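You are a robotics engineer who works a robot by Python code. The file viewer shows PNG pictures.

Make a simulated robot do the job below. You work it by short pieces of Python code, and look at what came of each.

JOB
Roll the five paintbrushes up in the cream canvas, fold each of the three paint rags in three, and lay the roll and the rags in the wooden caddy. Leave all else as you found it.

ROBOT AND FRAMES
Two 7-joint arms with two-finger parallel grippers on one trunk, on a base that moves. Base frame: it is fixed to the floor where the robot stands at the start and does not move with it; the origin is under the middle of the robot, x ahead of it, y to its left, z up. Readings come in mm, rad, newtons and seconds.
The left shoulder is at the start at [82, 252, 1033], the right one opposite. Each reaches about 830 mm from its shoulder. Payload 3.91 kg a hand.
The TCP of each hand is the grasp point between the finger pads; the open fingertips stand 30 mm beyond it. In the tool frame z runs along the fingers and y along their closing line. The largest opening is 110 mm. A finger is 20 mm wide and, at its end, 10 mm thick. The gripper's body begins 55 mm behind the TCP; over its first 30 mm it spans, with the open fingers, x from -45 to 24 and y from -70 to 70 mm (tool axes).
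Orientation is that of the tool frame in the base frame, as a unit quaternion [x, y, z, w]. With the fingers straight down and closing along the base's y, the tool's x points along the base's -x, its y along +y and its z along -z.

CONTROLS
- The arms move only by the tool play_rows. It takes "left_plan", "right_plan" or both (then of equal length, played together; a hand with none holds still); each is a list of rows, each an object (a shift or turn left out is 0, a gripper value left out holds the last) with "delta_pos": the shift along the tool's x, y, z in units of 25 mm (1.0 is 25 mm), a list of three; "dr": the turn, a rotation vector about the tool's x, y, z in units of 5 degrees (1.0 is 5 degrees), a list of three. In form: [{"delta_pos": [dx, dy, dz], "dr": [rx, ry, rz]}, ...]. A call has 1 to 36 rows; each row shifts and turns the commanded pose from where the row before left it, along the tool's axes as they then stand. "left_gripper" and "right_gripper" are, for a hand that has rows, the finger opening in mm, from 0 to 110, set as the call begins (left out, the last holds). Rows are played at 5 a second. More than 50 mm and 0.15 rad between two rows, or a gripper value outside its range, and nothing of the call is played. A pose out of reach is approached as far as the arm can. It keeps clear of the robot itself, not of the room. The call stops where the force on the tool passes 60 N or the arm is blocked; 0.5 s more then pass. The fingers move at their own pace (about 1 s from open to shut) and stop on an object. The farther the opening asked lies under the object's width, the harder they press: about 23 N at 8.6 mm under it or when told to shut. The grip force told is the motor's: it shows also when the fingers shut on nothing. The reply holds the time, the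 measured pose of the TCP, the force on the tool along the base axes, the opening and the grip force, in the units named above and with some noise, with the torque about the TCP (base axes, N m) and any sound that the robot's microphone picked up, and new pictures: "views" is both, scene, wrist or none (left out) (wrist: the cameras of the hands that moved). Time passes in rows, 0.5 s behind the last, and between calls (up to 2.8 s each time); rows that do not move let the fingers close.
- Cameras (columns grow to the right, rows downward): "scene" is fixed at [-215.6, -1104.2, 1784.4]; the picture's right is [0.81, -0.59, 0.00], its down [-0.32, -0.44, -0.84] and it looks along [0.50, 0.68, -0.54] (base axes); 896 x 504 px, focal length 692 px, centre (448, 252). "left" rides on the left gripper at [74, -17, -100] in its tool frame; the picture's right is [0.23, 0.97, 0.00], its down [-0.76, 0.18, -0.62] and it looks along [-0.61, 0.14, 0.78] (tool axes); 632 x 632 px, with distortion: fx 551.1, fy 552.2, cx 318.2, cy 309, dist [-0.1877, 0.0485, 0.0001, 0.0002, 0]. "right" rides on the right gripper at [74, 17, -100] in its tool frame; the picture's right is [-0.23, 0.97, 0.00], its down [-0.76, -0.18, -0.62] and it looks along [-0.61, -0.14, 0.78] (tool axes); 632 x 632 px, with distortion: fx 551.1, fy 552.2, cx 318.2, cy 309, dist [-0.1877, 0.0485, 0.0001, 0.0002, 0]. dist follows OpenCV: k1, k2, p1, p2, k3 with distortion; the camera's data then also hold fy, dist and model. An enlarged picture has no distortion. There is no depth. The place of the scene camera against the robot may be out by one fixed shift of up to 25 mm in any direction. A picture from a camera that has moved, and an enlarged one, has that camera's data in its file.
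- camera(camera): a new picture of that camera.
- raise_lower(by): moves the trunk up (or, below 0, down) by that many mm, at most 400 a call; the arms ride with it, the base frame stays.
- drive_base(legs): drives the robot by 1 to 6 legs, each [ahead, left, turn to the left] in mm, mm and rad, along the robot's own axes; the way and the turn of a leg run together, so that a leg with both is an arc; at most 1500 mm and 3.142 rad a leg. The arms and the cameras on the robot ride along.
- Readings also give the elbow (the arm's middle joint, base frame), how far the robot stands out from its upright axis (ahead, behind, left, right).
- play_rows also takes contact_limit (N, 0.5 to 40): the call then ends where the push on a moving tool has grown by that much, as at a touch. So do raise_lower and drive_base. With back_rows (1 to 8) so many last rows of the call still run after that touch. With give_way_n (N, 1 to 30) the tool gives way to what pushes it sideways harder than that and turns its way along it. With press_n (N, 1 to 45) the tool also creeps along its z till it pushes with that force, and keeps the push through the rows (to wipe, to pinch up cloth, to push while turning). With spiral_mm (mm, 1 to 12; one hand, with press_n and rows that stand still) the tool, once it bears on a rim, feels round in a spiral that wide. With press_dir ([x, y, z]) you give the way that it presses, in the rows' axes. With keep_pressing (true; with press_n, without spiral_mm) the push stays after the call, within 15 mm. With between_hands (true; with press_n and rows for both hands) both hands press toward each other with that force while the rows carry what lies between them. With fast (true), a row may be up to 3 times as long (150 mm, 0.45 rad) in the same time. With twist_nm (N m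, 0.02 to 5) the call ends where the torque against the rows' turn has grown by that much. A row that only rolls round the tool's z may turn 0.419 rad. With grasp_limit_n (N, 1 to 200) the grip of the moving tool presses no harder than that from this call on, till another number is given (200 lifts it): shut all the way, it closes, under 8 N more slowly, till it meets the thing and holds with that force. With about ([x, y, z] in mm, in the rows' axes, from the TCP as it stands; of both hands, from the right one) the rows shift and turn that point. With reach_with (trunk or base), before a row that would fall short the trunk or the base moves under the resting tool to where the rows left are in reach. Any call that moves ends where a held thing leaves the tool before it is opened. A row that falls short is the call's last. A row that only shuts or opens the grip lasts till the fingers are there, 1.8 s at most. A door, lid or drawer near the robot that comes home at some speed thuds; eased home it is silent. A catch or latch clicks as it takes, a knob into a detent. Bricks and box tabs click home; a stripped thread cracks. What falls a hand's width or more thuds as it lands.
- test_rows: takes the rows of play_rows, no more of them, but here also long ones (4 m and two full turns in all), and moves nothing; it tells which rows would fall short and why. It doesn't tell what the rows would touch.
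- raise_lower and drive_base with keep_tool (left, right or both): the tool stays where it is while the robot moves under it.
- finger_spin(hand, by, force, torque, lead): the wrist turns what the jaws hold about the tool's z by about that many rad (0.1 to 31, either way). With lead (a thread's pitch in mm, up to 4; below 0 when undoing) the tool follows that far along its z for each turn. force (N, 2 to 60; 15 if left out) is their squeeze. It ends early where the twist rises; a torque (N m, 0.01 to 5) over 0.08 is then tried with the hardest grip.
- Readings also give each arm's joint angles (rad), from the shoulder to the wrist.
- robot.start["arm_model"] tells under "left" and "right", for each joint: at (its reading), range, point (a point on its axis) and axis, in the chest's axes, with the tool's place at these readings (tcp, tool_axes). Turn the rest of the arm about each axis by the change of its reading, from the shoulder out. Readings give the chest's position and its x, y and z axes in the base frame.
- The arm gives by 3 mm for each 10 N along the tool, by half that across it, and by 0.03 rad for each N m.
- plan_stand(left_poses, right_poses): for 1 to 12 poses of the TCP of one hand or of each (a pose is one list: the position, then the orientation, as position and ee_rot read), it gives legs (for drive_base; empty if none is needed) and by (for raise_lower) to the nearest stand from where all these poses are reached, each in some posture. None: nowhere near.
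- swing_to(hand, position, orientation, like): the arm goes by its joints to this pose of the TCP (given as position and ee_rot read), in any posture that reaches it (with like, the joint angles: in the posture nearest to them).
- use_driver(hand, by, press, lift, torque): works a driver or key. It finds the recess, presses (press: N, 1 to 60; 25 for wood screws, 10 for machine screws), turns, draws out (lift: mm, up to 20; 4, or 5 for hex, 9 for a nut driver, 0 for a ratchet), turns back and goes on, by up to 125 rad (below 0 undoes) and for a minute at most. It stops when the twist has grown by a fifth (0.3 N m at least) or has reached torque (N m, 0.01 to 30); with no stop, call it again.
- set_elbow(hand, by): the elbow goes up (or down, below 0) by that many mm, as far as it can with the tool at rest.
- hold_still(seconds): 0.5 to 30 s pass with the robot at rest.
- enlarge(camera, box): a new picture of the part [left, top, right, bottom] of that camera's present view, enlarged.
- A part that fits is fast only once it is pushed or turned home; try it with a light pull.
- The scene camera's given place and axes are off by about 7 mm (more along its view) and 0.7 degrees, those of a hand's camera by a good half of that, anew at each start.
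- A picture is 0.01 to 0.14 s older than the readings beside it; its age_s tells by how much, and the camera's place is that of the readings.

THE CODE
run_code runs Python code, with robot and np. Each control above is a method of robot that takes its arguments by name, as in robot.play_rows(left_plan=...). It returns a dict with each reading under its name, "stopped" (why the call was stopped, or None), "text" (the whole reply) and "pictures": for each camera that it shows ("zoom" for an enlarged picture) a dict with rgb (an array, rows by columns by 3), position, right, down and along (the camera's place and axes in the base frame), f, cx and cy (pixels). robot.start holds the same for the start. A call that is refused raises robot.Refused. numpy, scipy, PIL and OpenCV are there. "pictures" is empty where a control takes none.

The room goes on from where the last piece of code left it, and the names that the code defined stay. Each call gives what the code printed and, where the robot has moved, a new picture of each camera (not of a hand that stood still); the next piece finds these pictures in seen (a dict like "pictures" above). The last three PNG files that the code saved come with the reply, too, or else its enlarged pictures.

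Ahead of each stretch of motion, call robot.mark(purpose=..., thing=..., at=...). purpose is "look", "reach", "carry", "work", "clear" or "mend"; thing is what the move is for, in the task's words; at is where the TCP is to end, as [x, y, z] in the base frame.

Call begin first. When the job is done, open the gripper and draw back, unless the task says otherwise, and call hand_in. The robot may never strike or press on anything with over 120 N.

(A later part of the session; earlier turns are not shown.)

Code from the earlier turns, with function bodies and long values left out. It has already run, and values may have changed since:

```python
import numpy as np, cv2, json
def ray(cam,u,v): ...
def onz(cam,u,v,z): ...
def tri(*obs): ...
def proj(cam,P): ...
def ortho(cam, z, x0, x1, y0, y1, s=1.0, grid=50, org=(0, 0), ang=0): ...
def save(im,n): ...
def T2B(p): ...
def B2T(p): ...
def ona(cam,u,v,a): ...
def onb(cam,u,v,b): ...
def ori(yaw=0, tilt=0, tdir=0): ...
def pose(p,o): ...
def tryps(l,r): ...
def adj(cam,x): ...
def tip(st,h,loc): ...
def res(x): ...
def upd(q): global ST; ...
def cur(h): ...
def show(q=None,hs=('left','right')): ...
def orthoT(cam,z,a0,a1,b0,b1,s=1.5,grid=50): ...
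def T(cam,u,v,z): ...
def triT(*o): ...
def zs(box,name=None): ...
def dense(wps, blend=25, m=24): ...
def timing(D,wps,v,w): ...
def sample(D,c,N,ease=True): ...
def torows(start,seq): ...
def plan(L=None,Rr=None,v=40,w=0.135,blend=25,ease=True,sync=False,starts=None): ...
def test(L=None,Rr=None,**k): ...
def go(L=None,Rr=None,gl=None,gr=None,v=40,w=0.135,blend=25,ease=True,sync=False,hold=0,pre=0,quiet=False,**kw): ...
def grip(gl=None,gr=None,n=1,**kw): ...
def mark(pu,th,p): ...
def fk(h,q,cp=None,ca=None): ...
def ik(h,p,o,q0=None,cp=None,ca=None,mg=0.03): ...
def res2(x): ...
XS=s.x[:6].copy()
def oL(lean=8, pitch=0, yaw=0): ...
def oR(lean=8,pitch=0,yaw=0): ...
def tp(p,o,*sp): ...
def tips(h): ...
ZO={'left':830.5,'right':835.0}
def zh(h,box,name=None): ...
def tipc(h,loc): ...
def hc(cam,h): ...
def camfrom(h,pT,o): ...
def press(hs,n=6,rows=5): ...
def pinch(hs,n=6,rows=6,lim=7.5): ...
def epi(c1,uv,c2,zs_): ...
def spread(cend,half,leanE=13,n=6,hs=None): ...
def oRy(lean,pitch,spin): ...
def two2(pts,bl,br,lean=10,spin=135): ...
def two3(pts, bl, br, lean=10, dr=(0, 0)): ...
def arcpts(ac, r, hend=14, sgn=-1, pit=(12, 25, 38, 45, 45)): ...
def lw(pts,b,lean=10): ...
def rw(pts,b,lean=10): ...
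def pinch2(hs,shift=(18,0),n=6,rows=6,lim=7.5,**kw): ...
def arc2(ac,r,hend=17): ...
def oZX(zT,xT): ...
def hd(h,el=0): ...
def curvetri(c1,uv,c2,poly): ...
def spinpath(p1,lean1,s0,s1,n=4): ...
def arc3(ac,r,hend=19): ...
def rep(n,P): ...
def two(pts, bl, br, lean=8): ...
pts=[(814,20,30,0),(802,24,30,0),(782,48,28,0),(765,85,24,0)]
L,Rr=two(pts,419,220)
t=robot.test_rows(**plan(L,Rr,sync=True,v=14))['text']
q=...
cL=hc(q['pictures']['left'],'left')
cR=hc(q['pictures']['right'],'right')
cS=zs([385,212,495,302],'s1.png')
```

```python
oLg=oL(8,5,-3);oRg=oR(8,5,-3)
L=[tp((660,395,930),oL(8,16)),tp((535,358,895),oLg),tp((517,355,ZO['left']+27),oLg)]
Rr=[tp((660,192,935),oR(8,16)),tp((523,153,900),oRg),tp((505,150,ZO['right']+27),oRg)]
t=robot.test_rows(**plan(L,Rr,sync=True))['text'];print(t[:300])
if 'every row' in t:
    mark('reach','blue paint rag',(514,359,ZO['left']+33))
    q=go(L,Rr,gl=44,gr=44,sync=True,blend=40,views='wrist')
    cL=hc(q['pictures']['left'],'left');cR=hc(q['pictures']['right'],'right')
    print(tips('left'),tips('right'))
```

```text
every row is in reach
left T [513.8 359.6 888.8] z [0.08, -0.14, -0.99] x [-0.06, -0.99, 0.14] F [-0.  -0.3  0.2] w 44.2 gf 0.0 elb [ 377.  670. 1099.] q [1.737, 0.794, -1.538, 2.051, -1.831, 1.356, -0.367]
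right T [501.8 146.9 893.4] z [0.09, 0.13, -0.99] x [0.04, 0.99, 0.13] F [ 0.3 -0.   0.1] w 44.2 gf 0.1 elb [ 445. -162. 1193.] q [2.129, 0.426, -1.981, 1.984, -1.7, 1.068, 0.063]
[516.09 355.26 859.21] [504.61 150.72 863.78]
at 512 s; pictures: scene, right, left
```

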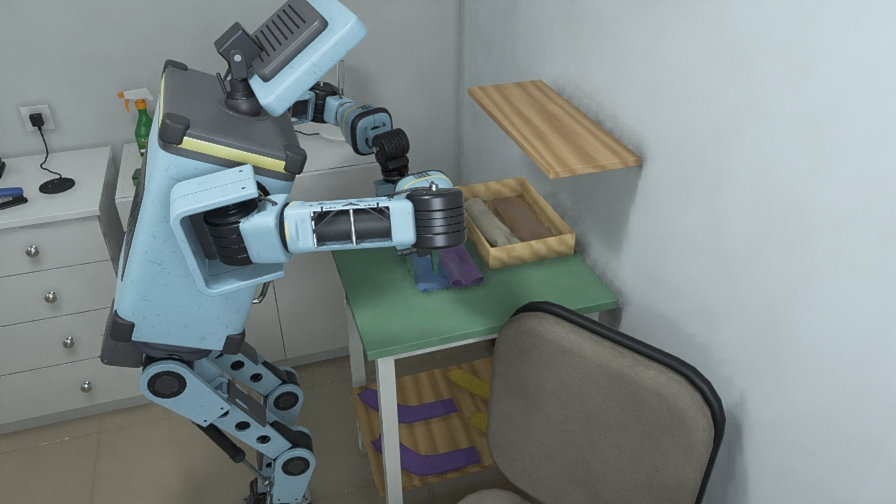

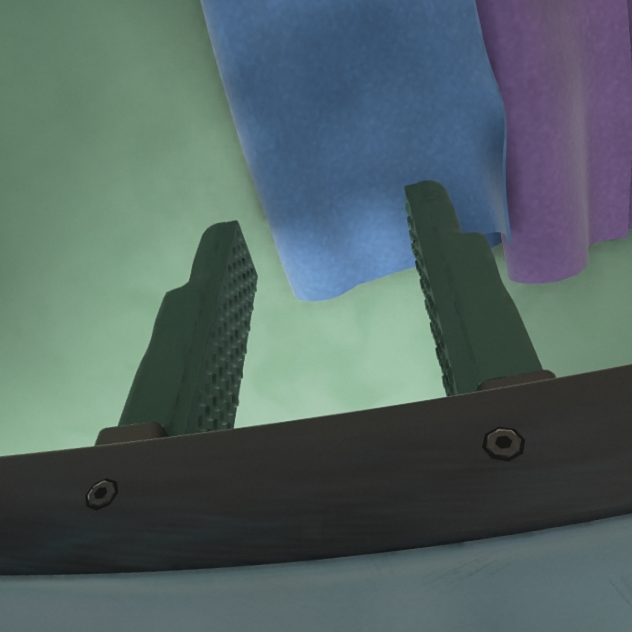

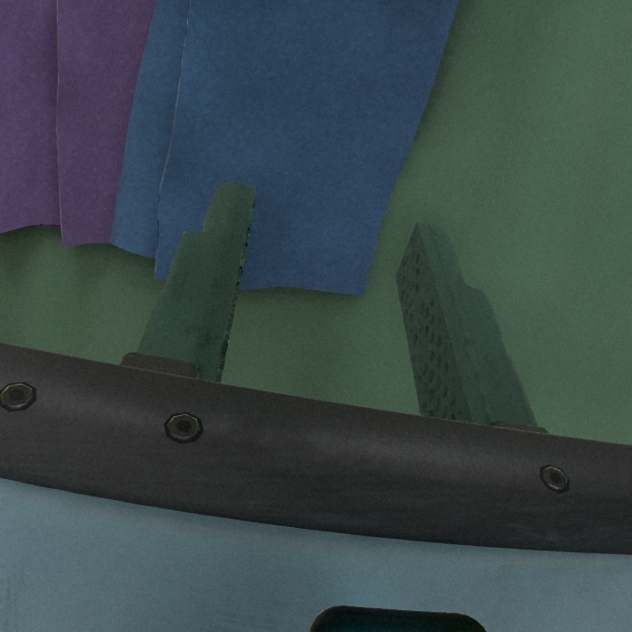

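```python
for z in (836,841):
    print('R',[T(cR,*uv,z+2) for uv in [(297,298),(268,220),(240,140),(202,0),(508,238),(476,0)]])
    print('L',[T(cL,*uv,z-3) for uv in [(364,295),(385,215),(410,150),(459,0),(155,278),(112,243),(188,0)]])
```

```text
R [array([487.2, 120.6, 838. ]), array([486.9, 150.1, 838. ]), array([487. , 176.6, 838. ]), array([489.9, 216.9, 838. ]), array([561.2, 120.8, 838. ]), array([563.1, 196.3, 838. ])]
L [array([499.8, 385.2, 833. ]), array([499.2, 355.9, 833. ]), array([496.4, 334.2, 833. ]), array([492.7, 290. , 833. ]), array([572. , 393.2, 833. ]), array([587.7, 382.7, 833. ]), array([567.2, 303. , 833. ])]
R [array([488. , 123.2, 843. ]), array([487.6, 151.8, 843. ]), array([487.7, 177.6, 843. ]), array([490.6, 216.6, 843. ]), array([559.7, 123.4, 843. ]), array([561.5, 196.6, 843. ])]
L [array([500.4, 382.6, 838. ]), array([499.8, 354.3, 838. ]), array([497.1, 333.2, 838. ]), array([493.6, 290.3, 838. ]), array([570.4, 390.4, 838. ]), array([585.7, 380.2, 838. ]), array([565.8, 302.9, 838. ])]
at 512 s; pictures: none, as the robot has not moved
```

```python
L=[tp((516.5,355,ZO['left']+5),oLg)];Rr=[tp((504,151,ZO['right']+5),oRg)]
go(L,Rr,sync=True,v=15)
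press(['left','right'],6,3)
q=pinch2(['left','right'],shift=(16,-1),views='wrist')
cS=zs([395,245,475,305],'s1.png')
```

```text
left T [513.9 358.8 864.6] z [0.08, -0.14, -0.99] x [-0.06, -0.99, 0.14] F [0.2 0.1 0.1] w 44.2 gf 0.1 elb [ 377.  667. 1090.] q [1.702, 0.782, -1.578, 2.023, -1.878, 1.307, -0.372]
right T [501.5 146.1 869.6] z [0.09, 0.14, -0.99] x [0.03, 0.99, 0.14] F [ 0.6 -0.2  0.1] w 44.2 gf 0.3 elb [ 446. -161. 1178.] q [2.077, 0.422, -2.004, 1.96, -1.749, 1.031, 0.054]
left T [515.  358.8 861.9] z [0.08, -0.15, -0.99] x [-0.07, -0.99, 0.14] F [0.8 1.1 7. ] w 44.2 gf 0.0 elb [ 377.  666. 1089.] q [1.696, 0.78, -1.58, 2.014, -1.883, 1.304, -0.377]
right T [501.4 146.4 866.3] z [0.08, 0.14, -0.99] x [0.04, 0.99, 0.14] F [ 0.3 -3.6  8. ] w 44.2 gf 0.1 elb [ 447. -160. 1176.] q [2.068, 0.419, -2.007, 1.951, -1.752, 1.03, 0.051]
[array([517.4, 354.4, 832.3]), array([503.9, 150.6, 836.7])]
left T [531.4 356.9 861.7] z [0.08, -0.15, -0.99] x [-0.07, -0.99, 0.14] F [ 0.5 -0.5  5.3] w 11.6 gf 4.8 elb [ 382.  659. 1088.] q [1.7, 0.754, -1.569, 1.953, -1.866, 1.302, -0.419]
right T [518.8 146.2 866.1] z [0.09, 0.14, -0.99] x [0.04, 0.99, 0.14] F [ 1.7 -0.9  4.9] w 13.3 gf 6.9 elb [ 448. -159. 1174.] q [2.061, 0.415, -1.997, 1.897, -1.731, 1.028, 0.005]
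[array([533.8, 352.5, 832.1]), array([521.6, 150.4, 836.5])]
at 517 s; pictures: scene, right, left, s1.png
```

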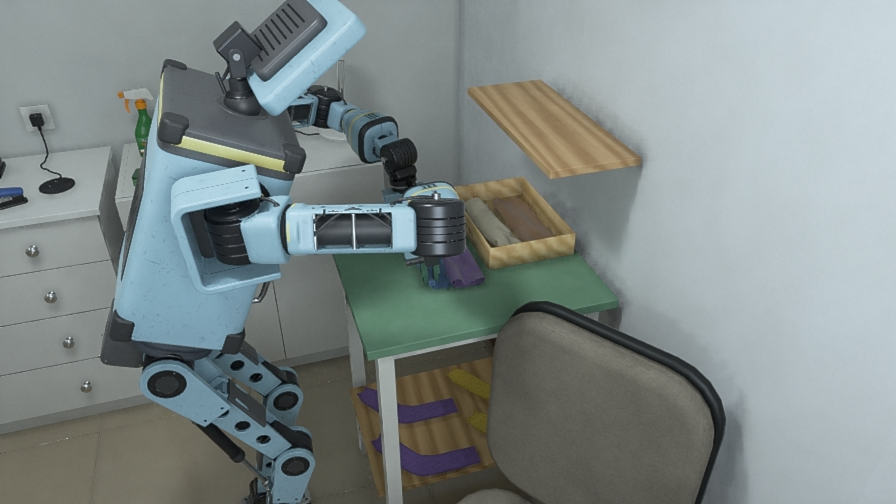

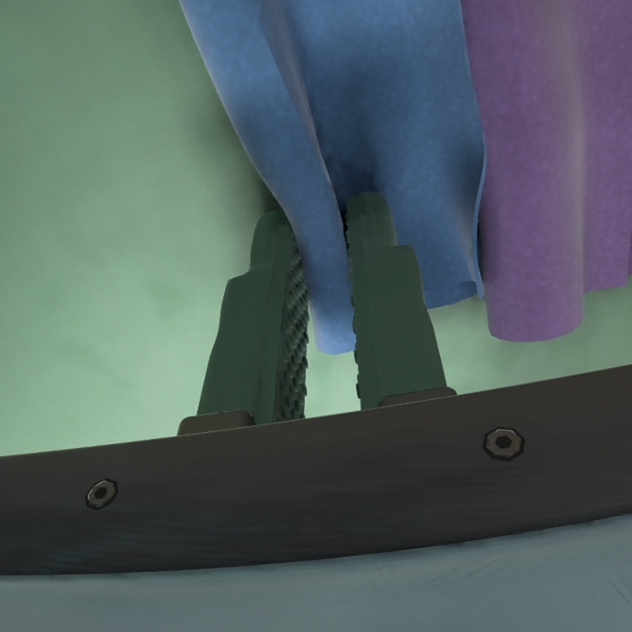

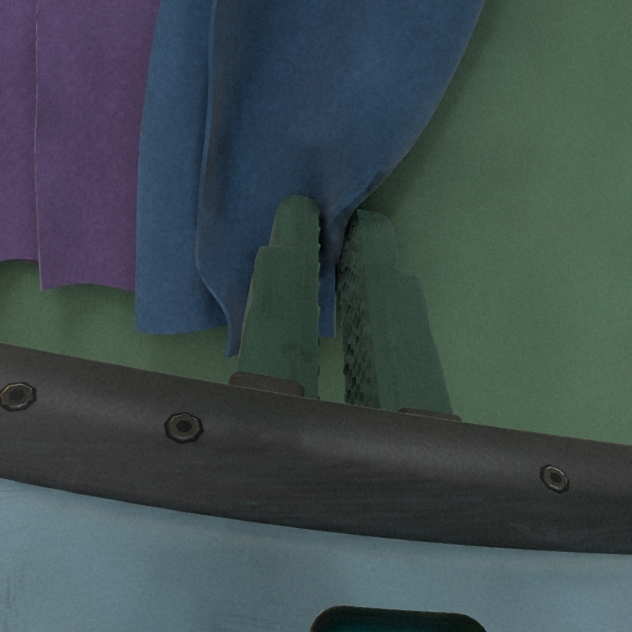

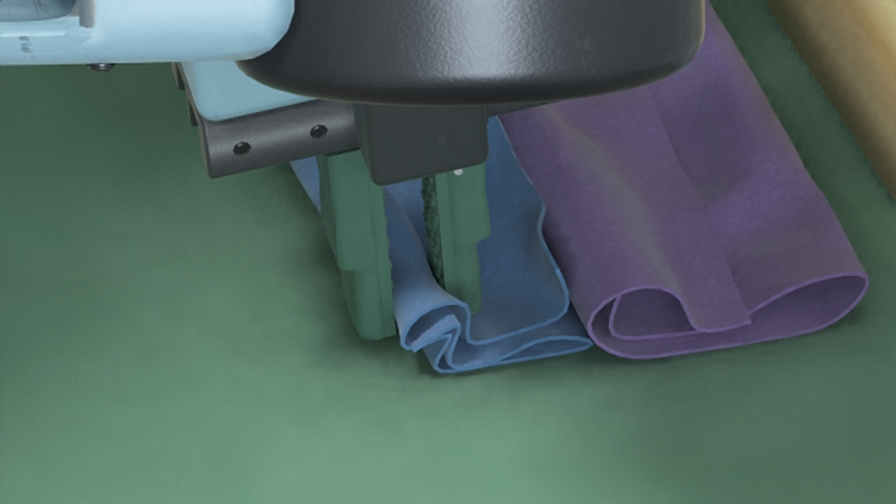

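```python
q=grip(0,0,2,grasp_limit_n=20)
c1=zh('left',[180,120,440,380],'l.png');c2=zh('right',[220,130,480,390],'r.png')
cS=zs([405,255,465,300],'s1.png')
```

```text
left T [530.8 357.2 862.5] z [0.08, -0.15, -0.99] x [-0.07, -0.99, 0.14] F [ 0.2 -1.9  6.7] w 4.1 gf 21.3 elb [ 382.  660. 1089.] q [1.7, 0.756, -1.569, 1.957, -1.868, 1.304, -0.412]
right T [518.3 145.8 866.2] z [0.1, 0.14, -0.99] x [0.03, 0.99, 0.14] F [ 1.5 -0.3  4.8] w 11.9 gf 16.9 elb [ 447. -160. 1174.] q [2.063, 0.417, -1.998, 1.902, -1.738, 1.026, 0.002]
at 518 s; pictures: scene, left, l.png, r.png, s1.png
```

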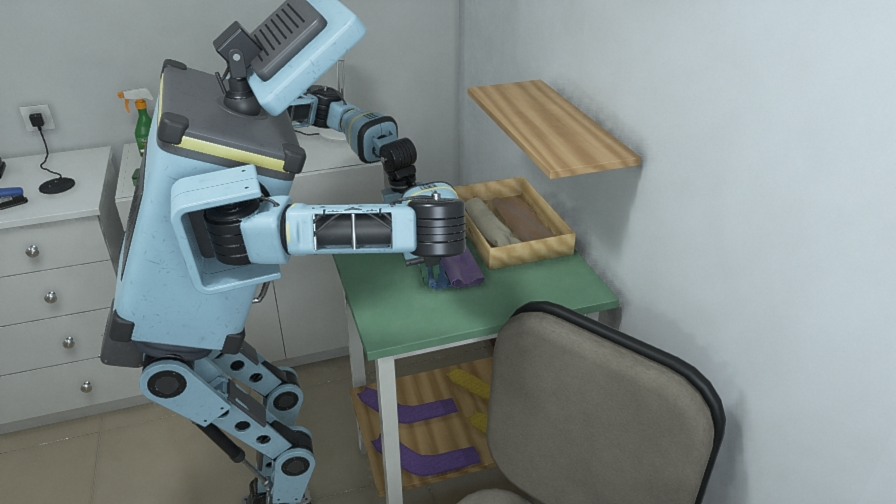

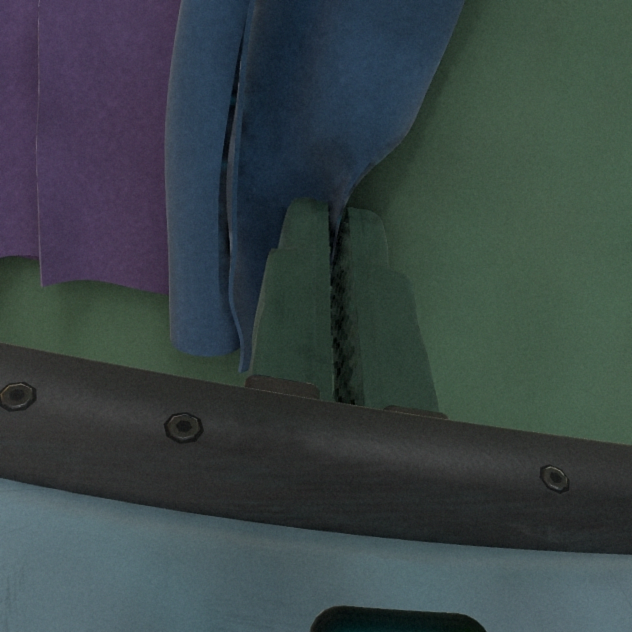

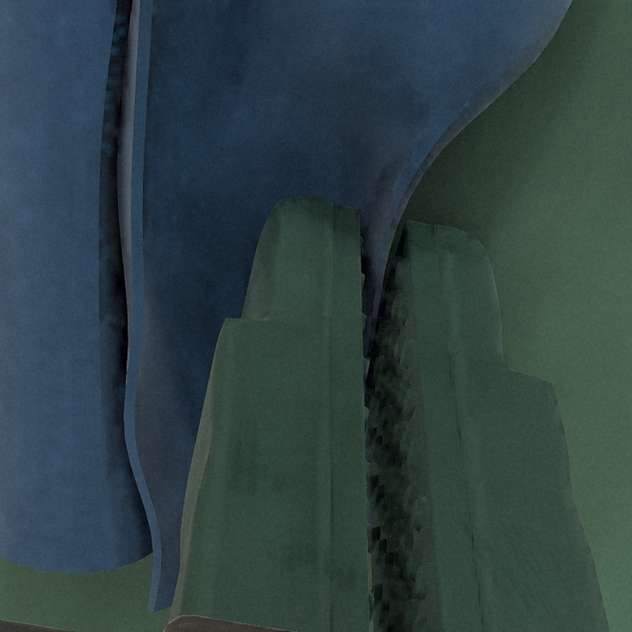

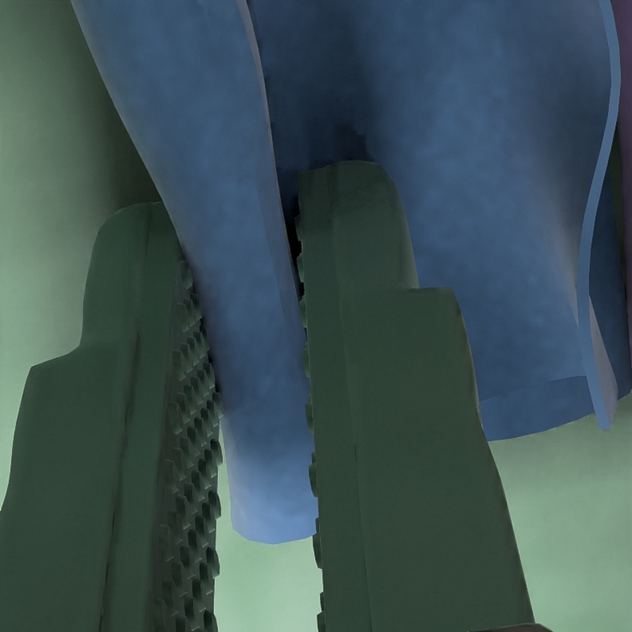

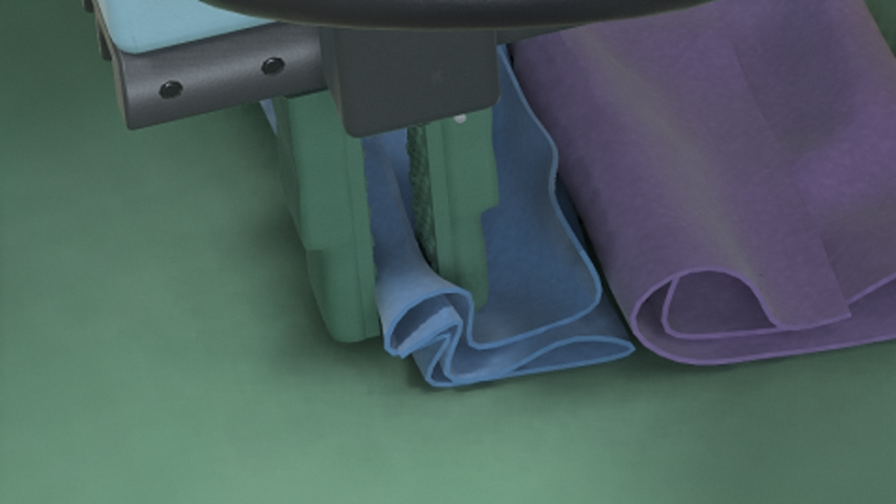

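```python
def two2(pts,lean=8):
    # pts: (a mid, b mid, h, pitch, yaw, spacing)
    L=[];Rr=[]
    for a,b,h,p,y,s in pts:
        d=np.array([-np.sin(np.radians(y)),np.cos(np.radians(y))])*s/2
        L.append(tp((a+d[0],b+d[1],ZO['left']+h),oL(lean,p,y)))
        Rr.append(tp((a-d[0],b-d[1],ZO['right']+h),oR(lean,p,y)))
    return L,Rr
pts=[(526,251.5,30,8,-3.3,202),(540,254,80,18,-3,201),(630,285,132,32,-1.5,200),(740,314,132,38,0,200),(820,317.5,92,38,0,200)]
L,Rr=two2(pts)
t=robot.test_rows(**plan(L,Rr,sync=True,v=28))['text'];print(t[:400])
if 'every row' in t:
    mark('carry','blue paint rag',(802,421,ZO['left']+116))
    q=go(L,Rr,sync=True,v=28,blend=40,views='wrist')
    cS=zs([490,180,585,270],'s2.png');print(tips('left'),tips('right'))
```

```text
every row is in reach
left T [802.4 420.9 941.6] z [0.61, -0.14, -0.78] x [-0.09, -0.99, 0.11] F [ 0.  -0.1  0. ] w 3.7 gf 20.7 elb [ 423.  606. 1111.] q [1.801, 0.559, -1.461, 1.203, -2.042, 0.918, -0.869]
right T [801.9 213.3 945.8] z [0.6, 0.13, -0.79] x [-0.08, 0.99, 0.11] F [0.1 0.3 0.2] w 11.6 gf 17.0 elb [ 464.  -15. 1160.] q [2.009, -0.021, -1.904, 0.843, -1.836, 0.831, -0.532]
[820.56 416.81 918.07] [820.02 217.29 922.23]
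at 522 s; pictures: scene, right, left, s2.png
```

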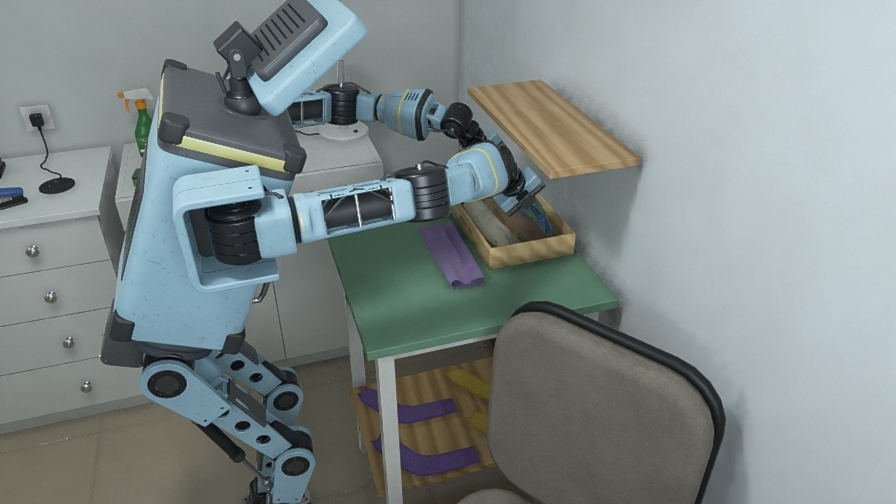

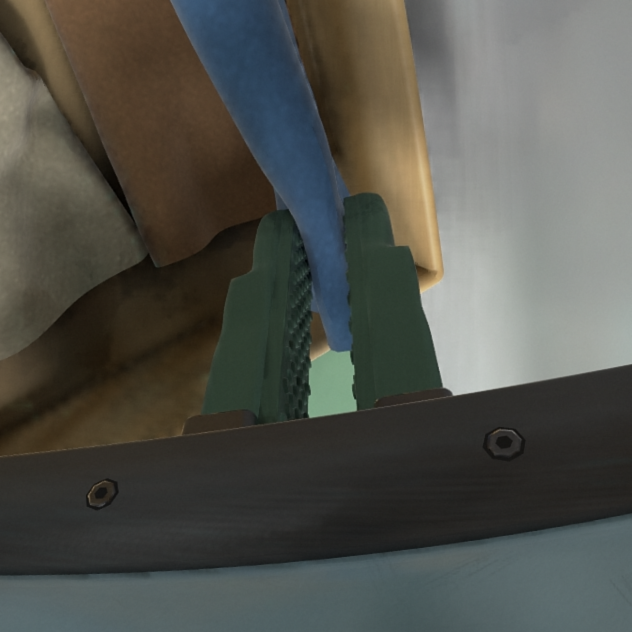

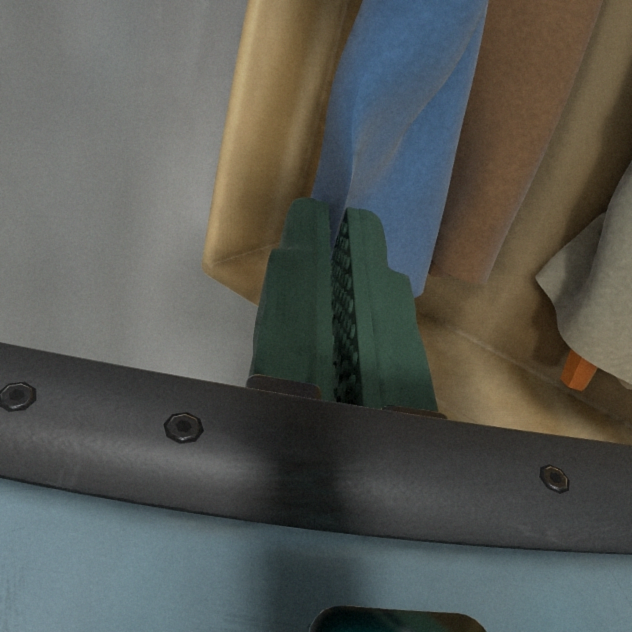

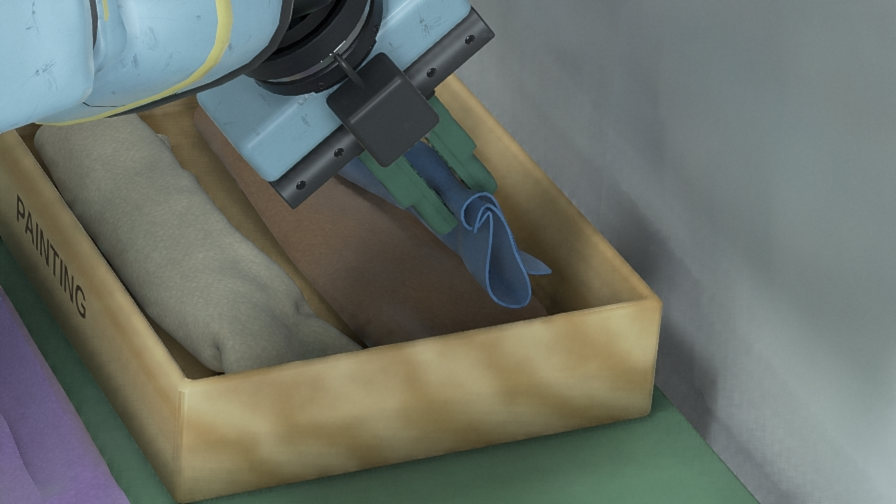

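```python
cL=hc(q['pictures']['left'],'left');cR=hc(q['pictures']['right'],'right')
for z in (880,870,860,850):
    print(z,[T(cL,*uv,z) for uv in [(420,295),(455,150),(487,0),(360,0),(313,195)]])
for uv in [(512,307),(551,272),(480,195),(530,290)]:
    print(uv,onb(cS,*uv,187))
c1=zh('left',[250,0,570,320],'l.png');c2=zh('right',[130,0,450,320],'r.png')
cS2=zs([515,195,565,245],'s1.png')
```

```text
880 [array([802.9, 439.7, 880. ]), array([807.5, 391.2, 880. ]), array([811.9, 348.2, 880. ]), array([852.6, 356.7, 880. ]), array([853. , 423.7, 880. ])]
870 [array([806.2, 444.6, 870. ]), array([811.1, 393.1, 870. ]), array([815.8, 347.3, 870. ]), array([859. , 356.4, 870. ]), array([859.4, 427.6, 870. ])]
860 [array([809.6, 449.5, 860. ]), array([814.7, 394.9, 860. ]), array([819.7, 346.5, 860. ]), array([865.4, 356.2, 860. ]), array([865.9, 431.5, 860. ])]
850 [array([812.9, 454.4, 850. ]), array([818.2, 396.8, 850. ]), array([823.5, 345.7, 850. ]), array([871.8, 355.9, 850. ]), array([872.3, 435.3, 850. ])]
(512, 307) [834.84 187.   885.31]
(551, 272) [851.91 187.   899.88]
(480, 195) [814.35 187.   944.53]
(530, 290) [842.69 187.   892.48]
at 522 s; pictures: l.png, r.png, s1.png
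```

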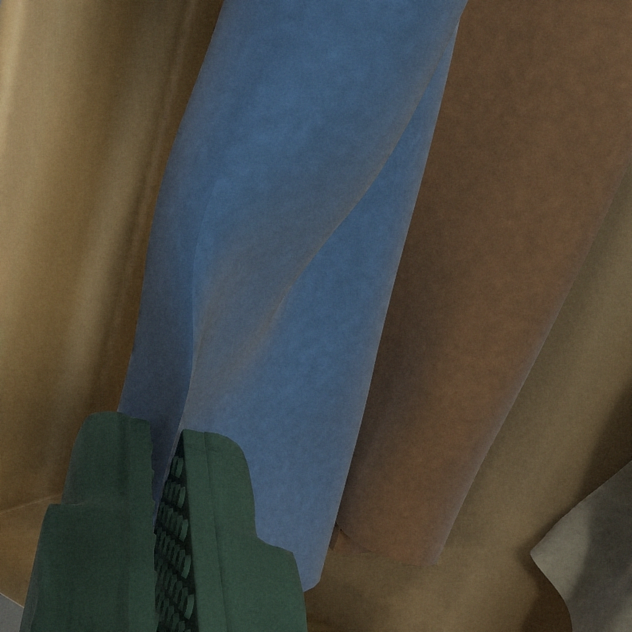

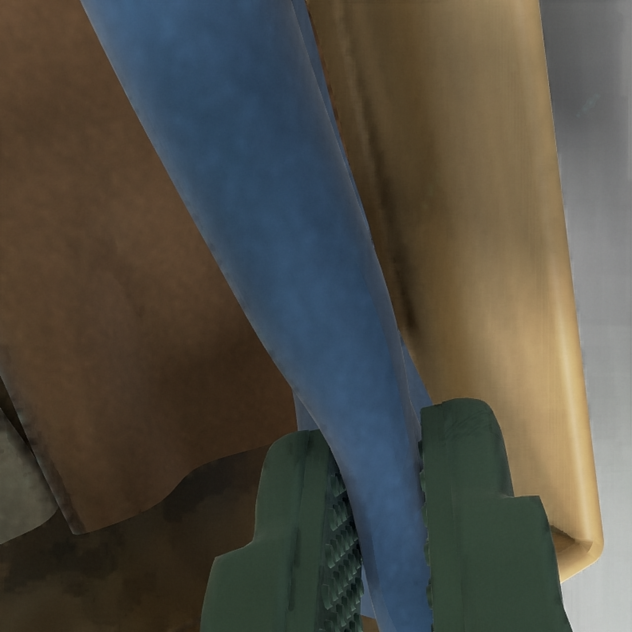

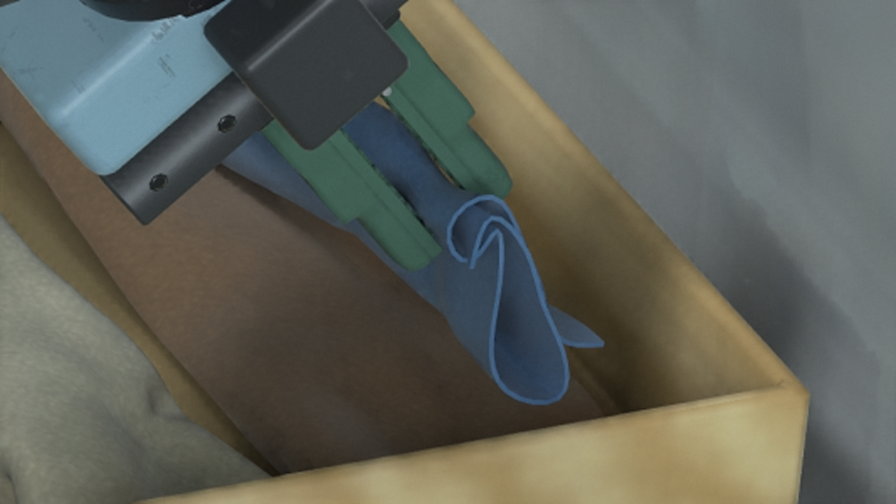

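```python
L=lw([(852,70,42),(848,57,40),(830,38,35),(811,27,31)],417,8)
Rr=rw([(846,64,42),(842,51,40),(830,37,35),(818,27,31)],217,8)
t=robot.test_rows(**plan(L,Rr,sync=True,v=12))['text'];print(t[:400])
if 'every row' in t:
    mark('carry','blue paint rag',(796,421,ZO['left']+52))
    q=go(L,Rr,sync=True,v=12,blend=12,views='wrist',contact_limit=8)
    cS=zs([490,195,585,270],'s2.png');print(tips('left'),tips('right'))
```

```text
every row is in reach
left T [795.6 422.1 883.3] z [0.51, -0.14, -0.85] x [-0.07, -0.99, 0.12] F [ 0.2 -0.2  1.1] w 3.7 gf 21.6 elb [ 427.  589. 1088.] q [1.731, 0.504, -1.464, 1.079, -1.965, 0.916, -0.953]
right T [802.2 212.7 888.1] z [0.51, 0.14, -0.85] x [-0.08, 0.99, 0.12] F [ 0.  -0.1 -0.3] w 11.6 gf 16.9 elb [ 455.   20. 1116.] q [1.869, -0.124, -1.834, 0.559, -1.709, 0.841, -0.794]
[811.03 417.84 857.91] [817.37 216.98 862.59]
at 527 s; pictures: scene, right, left, s2.png
```

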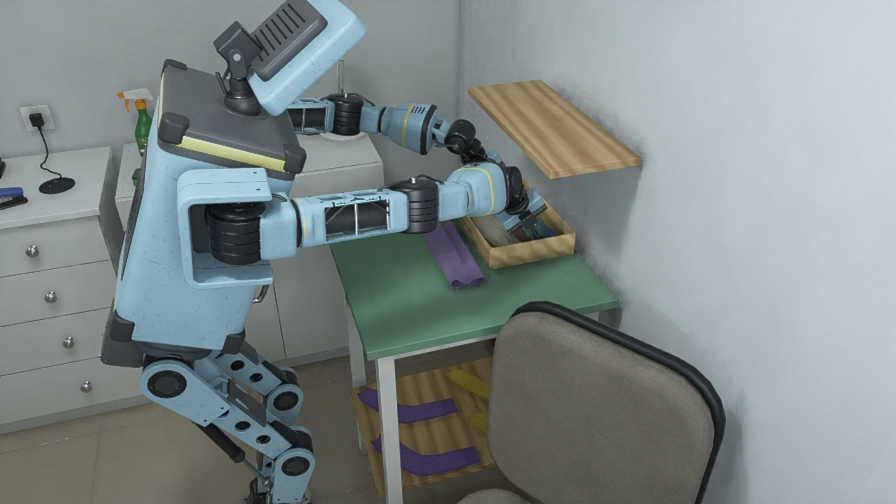

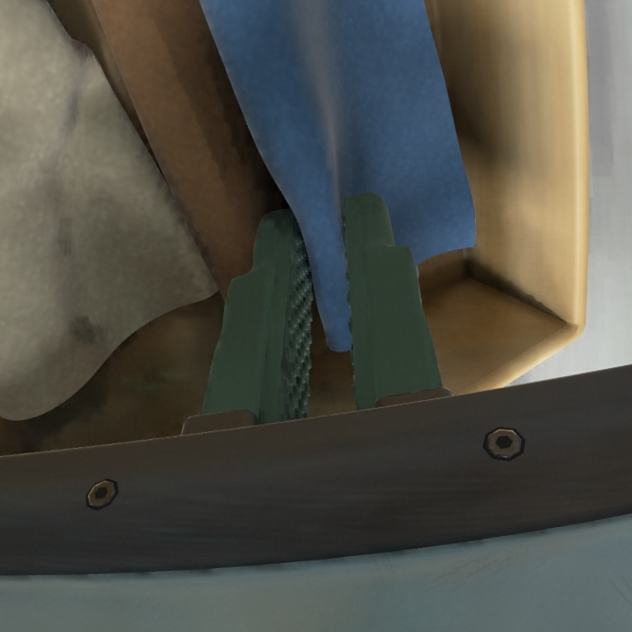

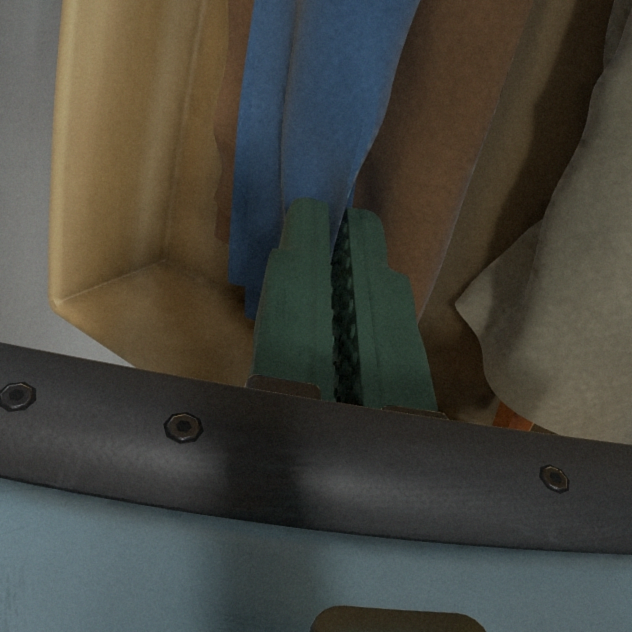

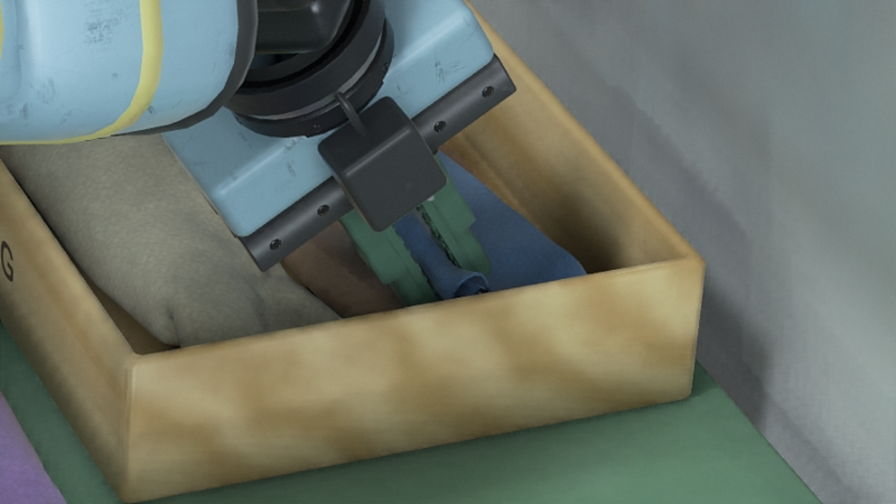

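```python
print(tips('left'),tips('right'))
L=lw([(809,29,31),(798,33,31),(780,55,28),(765,88,24)],418,8)
Rr=rw([(815,31,31),(803,40,30),(784,60,28),(765,88,24)],217,8)
t=robot.test_rows(**plan(L,Rr,sync=True,v=14))['text'];print(t[:400])
if 'every row' in t:
    mark('clear','blue paint rag',(753,422,ZO['left']+115))
    q=go(L,Rr,gl=18,gr=24,pre=2,sync=True,v=14,blend=10,views='wrist')
    cS=zs([490,180,585,270],'s2.png');print(tips('left'),tips('right'))
```

```text
[811.03 417.84 857.91] [817.37 216.98 862.59]
every row is in reach
left T [752.9 421.5 945.6] z [0.4, -0.13, -0.9] x [-0.06, -0.99, 0.12] F [ 0.  -0.1 -0.2] w 18.7 gf 0.0 elb [ 419.  617. 1121.] q [1.833, 0.599, -1.44, 1.29, -1.871, 1.161, -0.89]
right T [752.9 212.3 950.7] z [0.41, 0.14, -0.9] x [-0.05, 0.99, 0.13] F [-0.1 -0.3  0. ] w 23.8 gf 0.0 elb [ 465.  -35. 1171.] q [2.035, 0.042, -1.819, 0.97, -1.677, 1.03, -0.583]
[765.05 417.5  918.46] [765.24 216.47 923.67]
at 529 s; pictures: scene, right, left, s2.png
```

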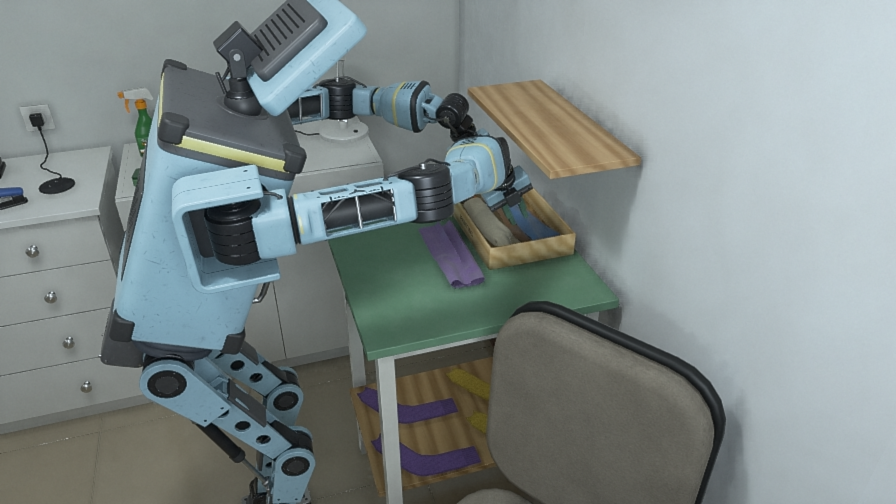

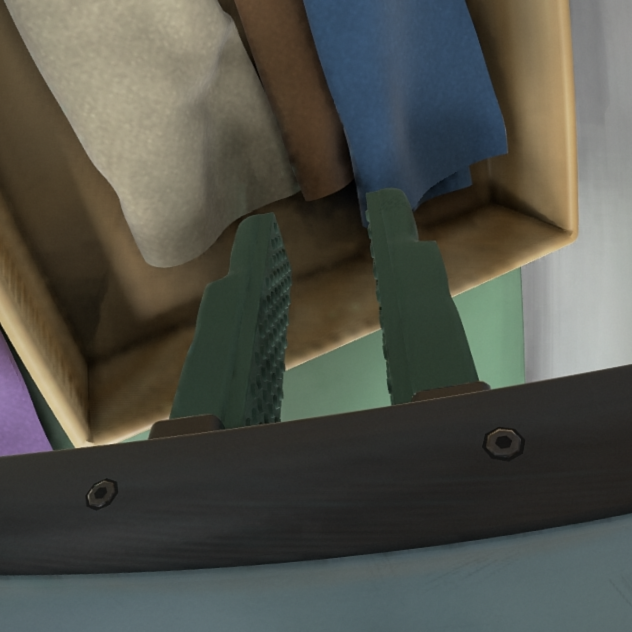

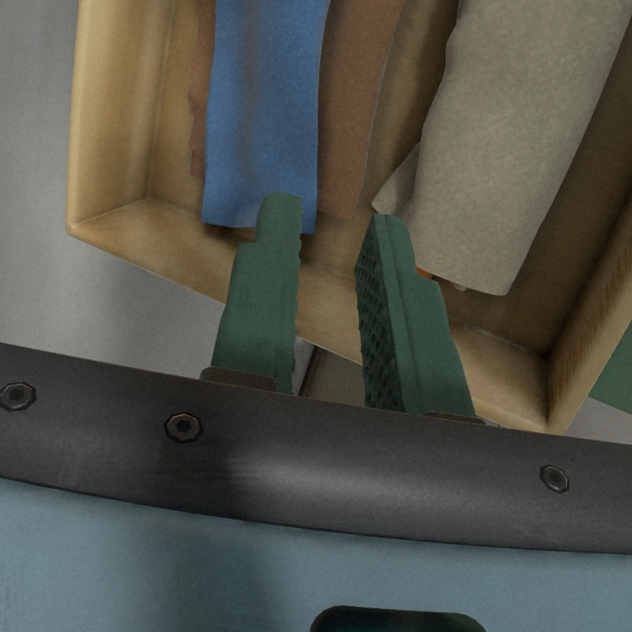

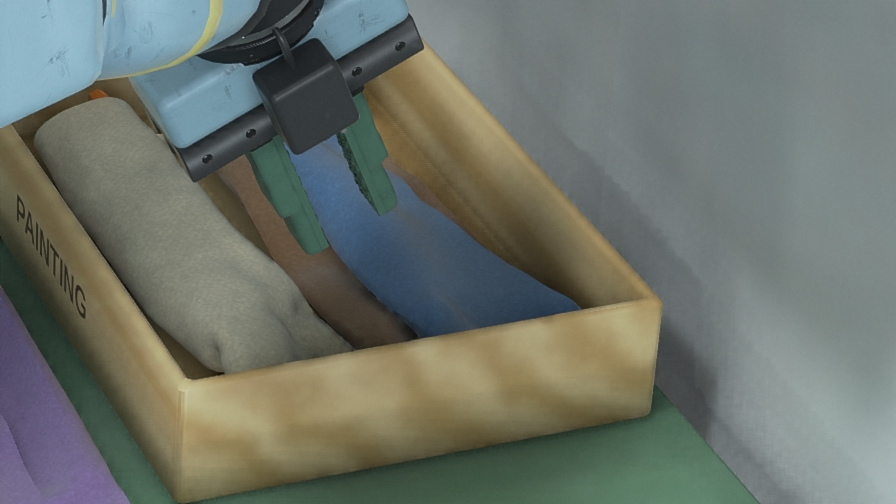

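```python
cL=hc(q['pictures']['left'],'left');cR=hc(q['pictures']['right'],'right')
for z in (853,860):
    print('blue R',[T(cR,*uv,z+4) for uv in [(364,225),(345,130),(303,0),(507,153),(466,0),(470,185)]])
    print('blue L',[T(cL,*uv,z) for uv in [(315,233),(318,100),(331,0),(202,222),(208,100),(216,0)]])
c1=zh('left',[150,20,390,260],'l.png');c2=zh('right',[290,20,530,260],'r.png')
cS2=zs([510,195,570,245],'s1.png')
```

```text
blue R [array([803.4, 185.9, 857. ]), array([804.2, 226.2, 857. ]), array([799.5, 276.1, 857. ]), array([879.9, 194.3, 857. ]), array([868.2, 262.8, 857. ]), array([857.7, 185.8, 857. ])]
blue L [array([790.2, 446.5, 853. ]), array([801.3, 395.2, 853. ]), array([804.9, 359.3, 853. ]), array([843.2, 460.4, 853. ]), array([848.5, 407.3, 853. ]), array([851.9, 368.2, 853. ])]
blue R [array([800.6, 188.9, 864. ]), array([801.3, 227.9, 864. ]), array([796.8, 276. , 864. ]), array([874.4, 197. , 864. ]), array([863.1, 263.2, 864. ]), array([852.9, 188.8, 864. ])]
blue L [array([788. , 443.6, 860. ]), array([798.7, 394. , 860. ]), array([802.1, 359.4, 860. ]), array([839. , 456.9, 860. ]), array([844.2, 405.7, 860. ]), array([847.5, 368. , 860. ])]
at 529 s; pictures: l.png, r.png, s1.png
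```

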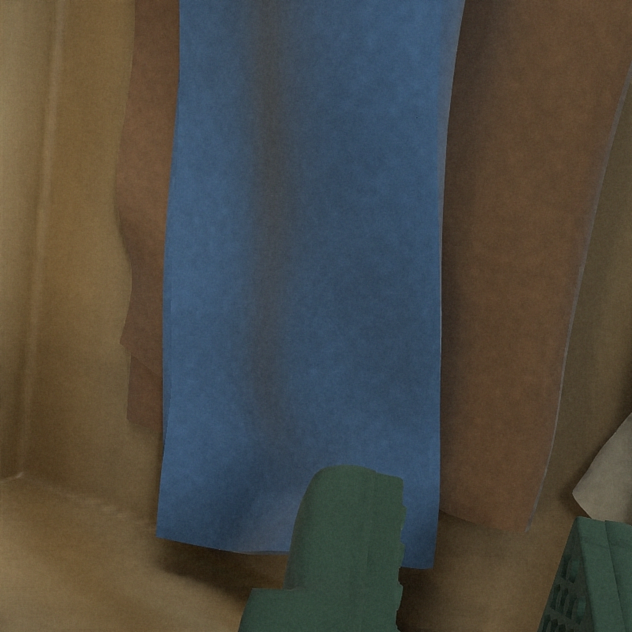

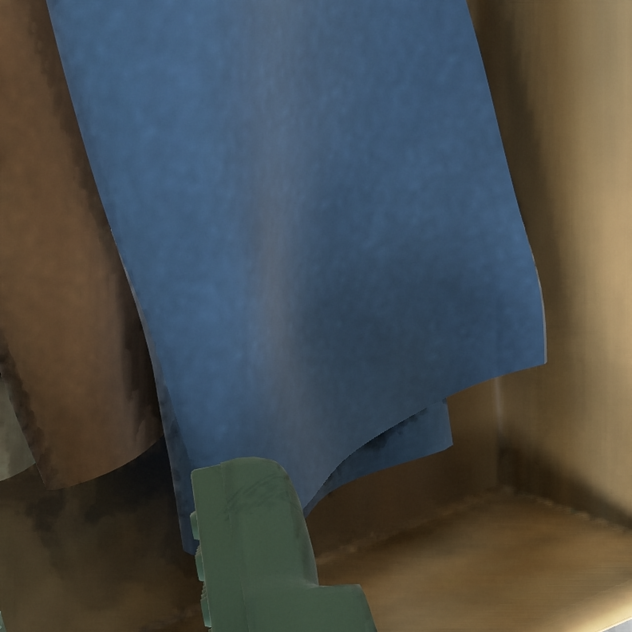

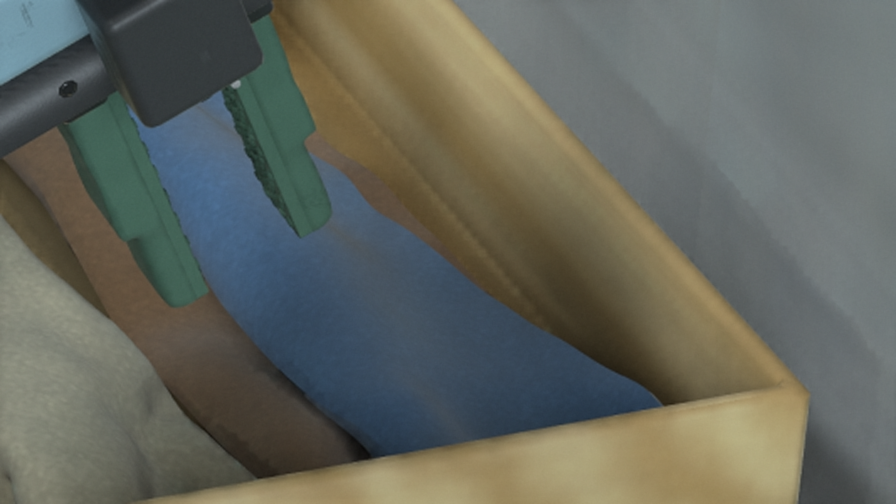

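```python
from PIL import ImageEnhance
def enh(c,name,g=0.7):
    im=(255*(c['rgb']/255.)**g).astype(np.uint8)
    im=im.astype(float);m=im.mean((0,1));im=np.clip((im-m)*1.8+m,0,255).astype(np.uint8);save(im,name)
c1=zh('left',[180,130,340,290]);enh(c1,'l.png')
c2=zh('right',[340,110,520,290]);enh(c2,'r.png')
cS2=zs([505,185,570,240]);enh(cS2,'s1.png')
```

```text
at 529 s; pictures: l.png, r.png, s1.png
```

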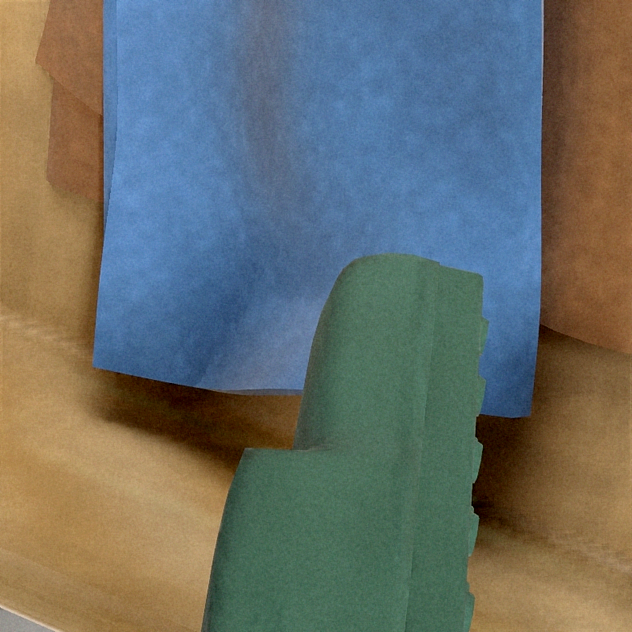

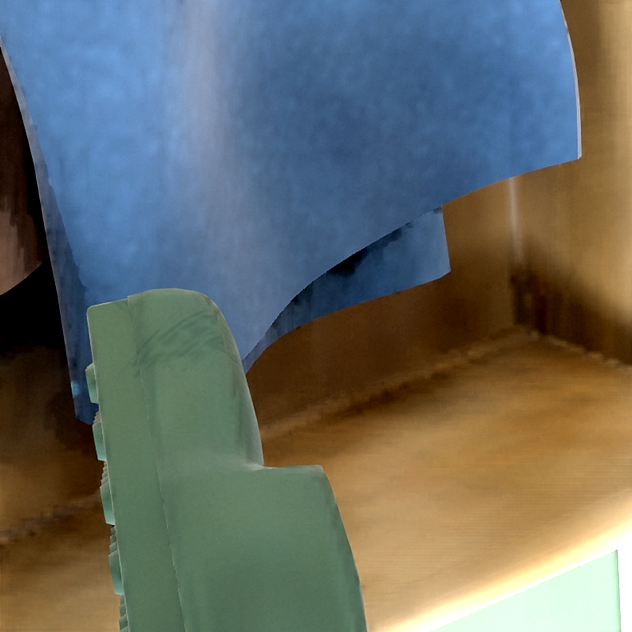

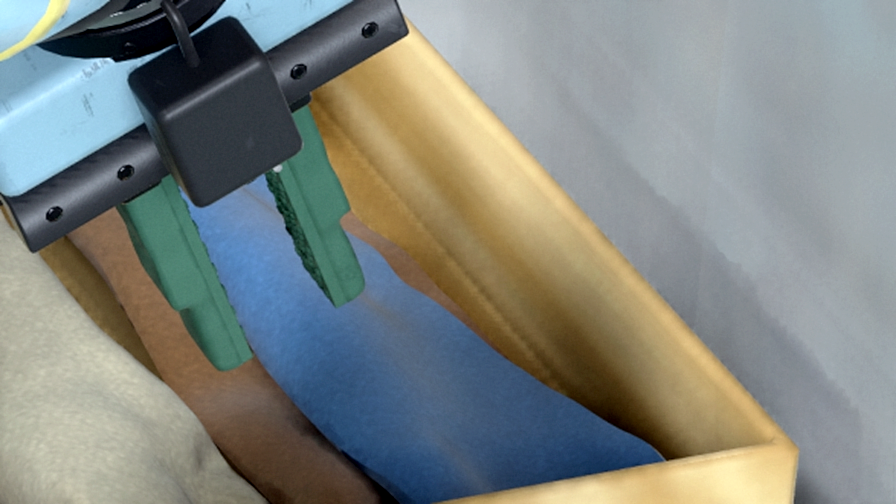

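```python
far=[(350,230),(380,255),(400,280),(440,305),(490,345),(540,380),(590,410),(640,440),(662,460)]
near=[(195,230),(225,300),(255,352),(290,400),(335,448),(400,502)]
for uv in [(507,150),(503,120),(490,75),(478,35),(466,0)]:
    print('far',uv,curvetri(cR,uv,cS2,far))
for uv in [(345,130),(330,90),(318,50),(303,0)]:
    print('near',uv,curvetri(cR,uv,cS2,near))
for uv in near: print(uv,T(cS2,*uv,850),T(cS2,*uv,860))
for uv in far: print(uv,T(cS2,*uv,855),T(cS2,*uv,865))
```

```text
far (507, 150) (array([861.9, 204.6, 880. ]), array([615., 425.]))
far (503, 120) (array([866.1, 215.1, 874.1]), array([610., 422.]))
far (490, 75) (array([864.7, 233.4, 870.5]), array([575., 401.]))
far (478, 35) (array([864.3, 249.3, 866.8]), array([548., 384.]))
far (466, 0) (array([861.8, 263.3, 865.8]), array([518., 364.]))
near (345, 130) (array([802.9, 227. , 860.3]), array([374., 480.]))
near (330, 90) (array([800.6, 243. , 860. ]), array([342., 453.]))
near (318, 50) (array([799.8, 258. , 859.2]), array([317., 429.]))
near (303, 0) (array([798.4, 276.1, 859.9]), array([286., 395.]))
(195, 230) [817.1 385.7 850. ] [809.7 369.4 860. ]
(225, 300) [809.7 345.4 850. ] [802.4 329.5 860. ]
(255, 352) [806.4 315.7 850. ] [799.2 300.2 860. ]
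(290, 400) [805.4 288.4 850. ] [798.2 273.2 860. ]
(335, 448) [807.1 261.  850. ] [799.9 246.  860. ]
(400, 502) [812.7 229.7 850. ] [805.4 215.1 860. ]
(350, 230) [856.4 364.1 855. ] [848.5 348.  865. ]
(380, 255) [858.7 348.1 855. ] [850.9 332.1 865. ]
(400, 280) [858.3 333.1 855. ] [850.5 317.3 865. ]
(440, 305) [863.4 316.5 855. ] [855.5 300.9 865. ]
(490, 345) [867.5 291.7 855. ] [859.6 276.4 865. ]
(540, 380) [872.8 269.9 855. ] [864.7 254.8 865. ]
(590, 410) [879.1 251.  855. ] [871.  236.1 865. ]
(640, 440) [885.3 232.3 855. ] [877.1 217.6 865. ]
(662, 460) [886.4 220.9 855. ] [878.2 206.3 865. ]
at 529 s; pictures: none, as the robot has not moved
```

```python
sc=adj(robot.camera(camera='scene')['pictures']['scene'],XS)
print('shelf',[T(sc,*uv,1162) for uv in [(468,89),(541,80),(640,158),(551,170)]])
for z in (800,850,900):
    print(z,'lamp',T(sc,345,132,z),'dresser corner',T(sc,382,163,z),T(sc,305,175,z))
```

```text
shelf [array([ 723.7,  479. , 1162. ]), array([ 927.1,  487.8, 1162. ]), array([ 921. ,   -2.8, 1162. ]), array([ 725.4,    0.6, 1162. ])]
800 lamp [ 517.6 1150.2  800. ] dresser corner [581.9 870.9 800. ] [336.6 858.2 800. ]
850 lamp [ 498.5 1033.1  850. ] dresser corner [559.4 768.4 850. ] [326.9 756.3 850. ]
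900 lamp [479.3 916.  900. ] dresser corner [536.9 665.8 900. ] [317.2 654.4 900. ]
at 529 s; pictures: none, as the robot has not moved
```

```python
L=[tp((795,535,920),oL(33,20))];Rr=[tp((785,108,925),oR(33,26))]
for h,wp,P in (('left',L,(820,452,855)),('right',Rr,(830,187,858))):
    c=camfrom(h,wp[0][0],wp[0][1]);print(h,B2T(c['position']).round(),proj(c,T2B(P)))
t=robot.test_rows(**plan(L,Rr,sync=True))['text'];print(t[:400])
if 'every row' in t:
    mark('look','blue paint rag',L[0][0])
    q=go(L,Rr,sync=True,views='wrist')
    cL2=hc(q['pictures']['left'],'left');cR2=hc(q['pictures']['right'],'right')
```

```text
left [ 761.  544. 1066.] [[342.38  37.61]]
right [ 734.  100. 1066.] [[337.6   48.63]]
every row is in reach
left T [786.2 551.8 943.3] z [0.28, -0.55, -0.79] x [-0.19, -0.83, 0.52] F [-0.2  0.   0.4] w 18.7 gf 0.1 elb [ 434.  585. 1116.] q [1.796, 0.485, -1.141, 0.375, -1.302, 1.339, -1.909]
right T [774.6  92.1 947.7] z [0.36, 0.55, -0.75] x [-0.24, 0.84, 0.49] F [ 0.3 -0.2 -0.4] w 23.8 gf 0.1 elb [ 441. -169. 1120.] q [1.847, 0.454, -1.534, 1.08, -1.358, 0.826, -1.211]
at 531 s; pictures: scene, right, left
```

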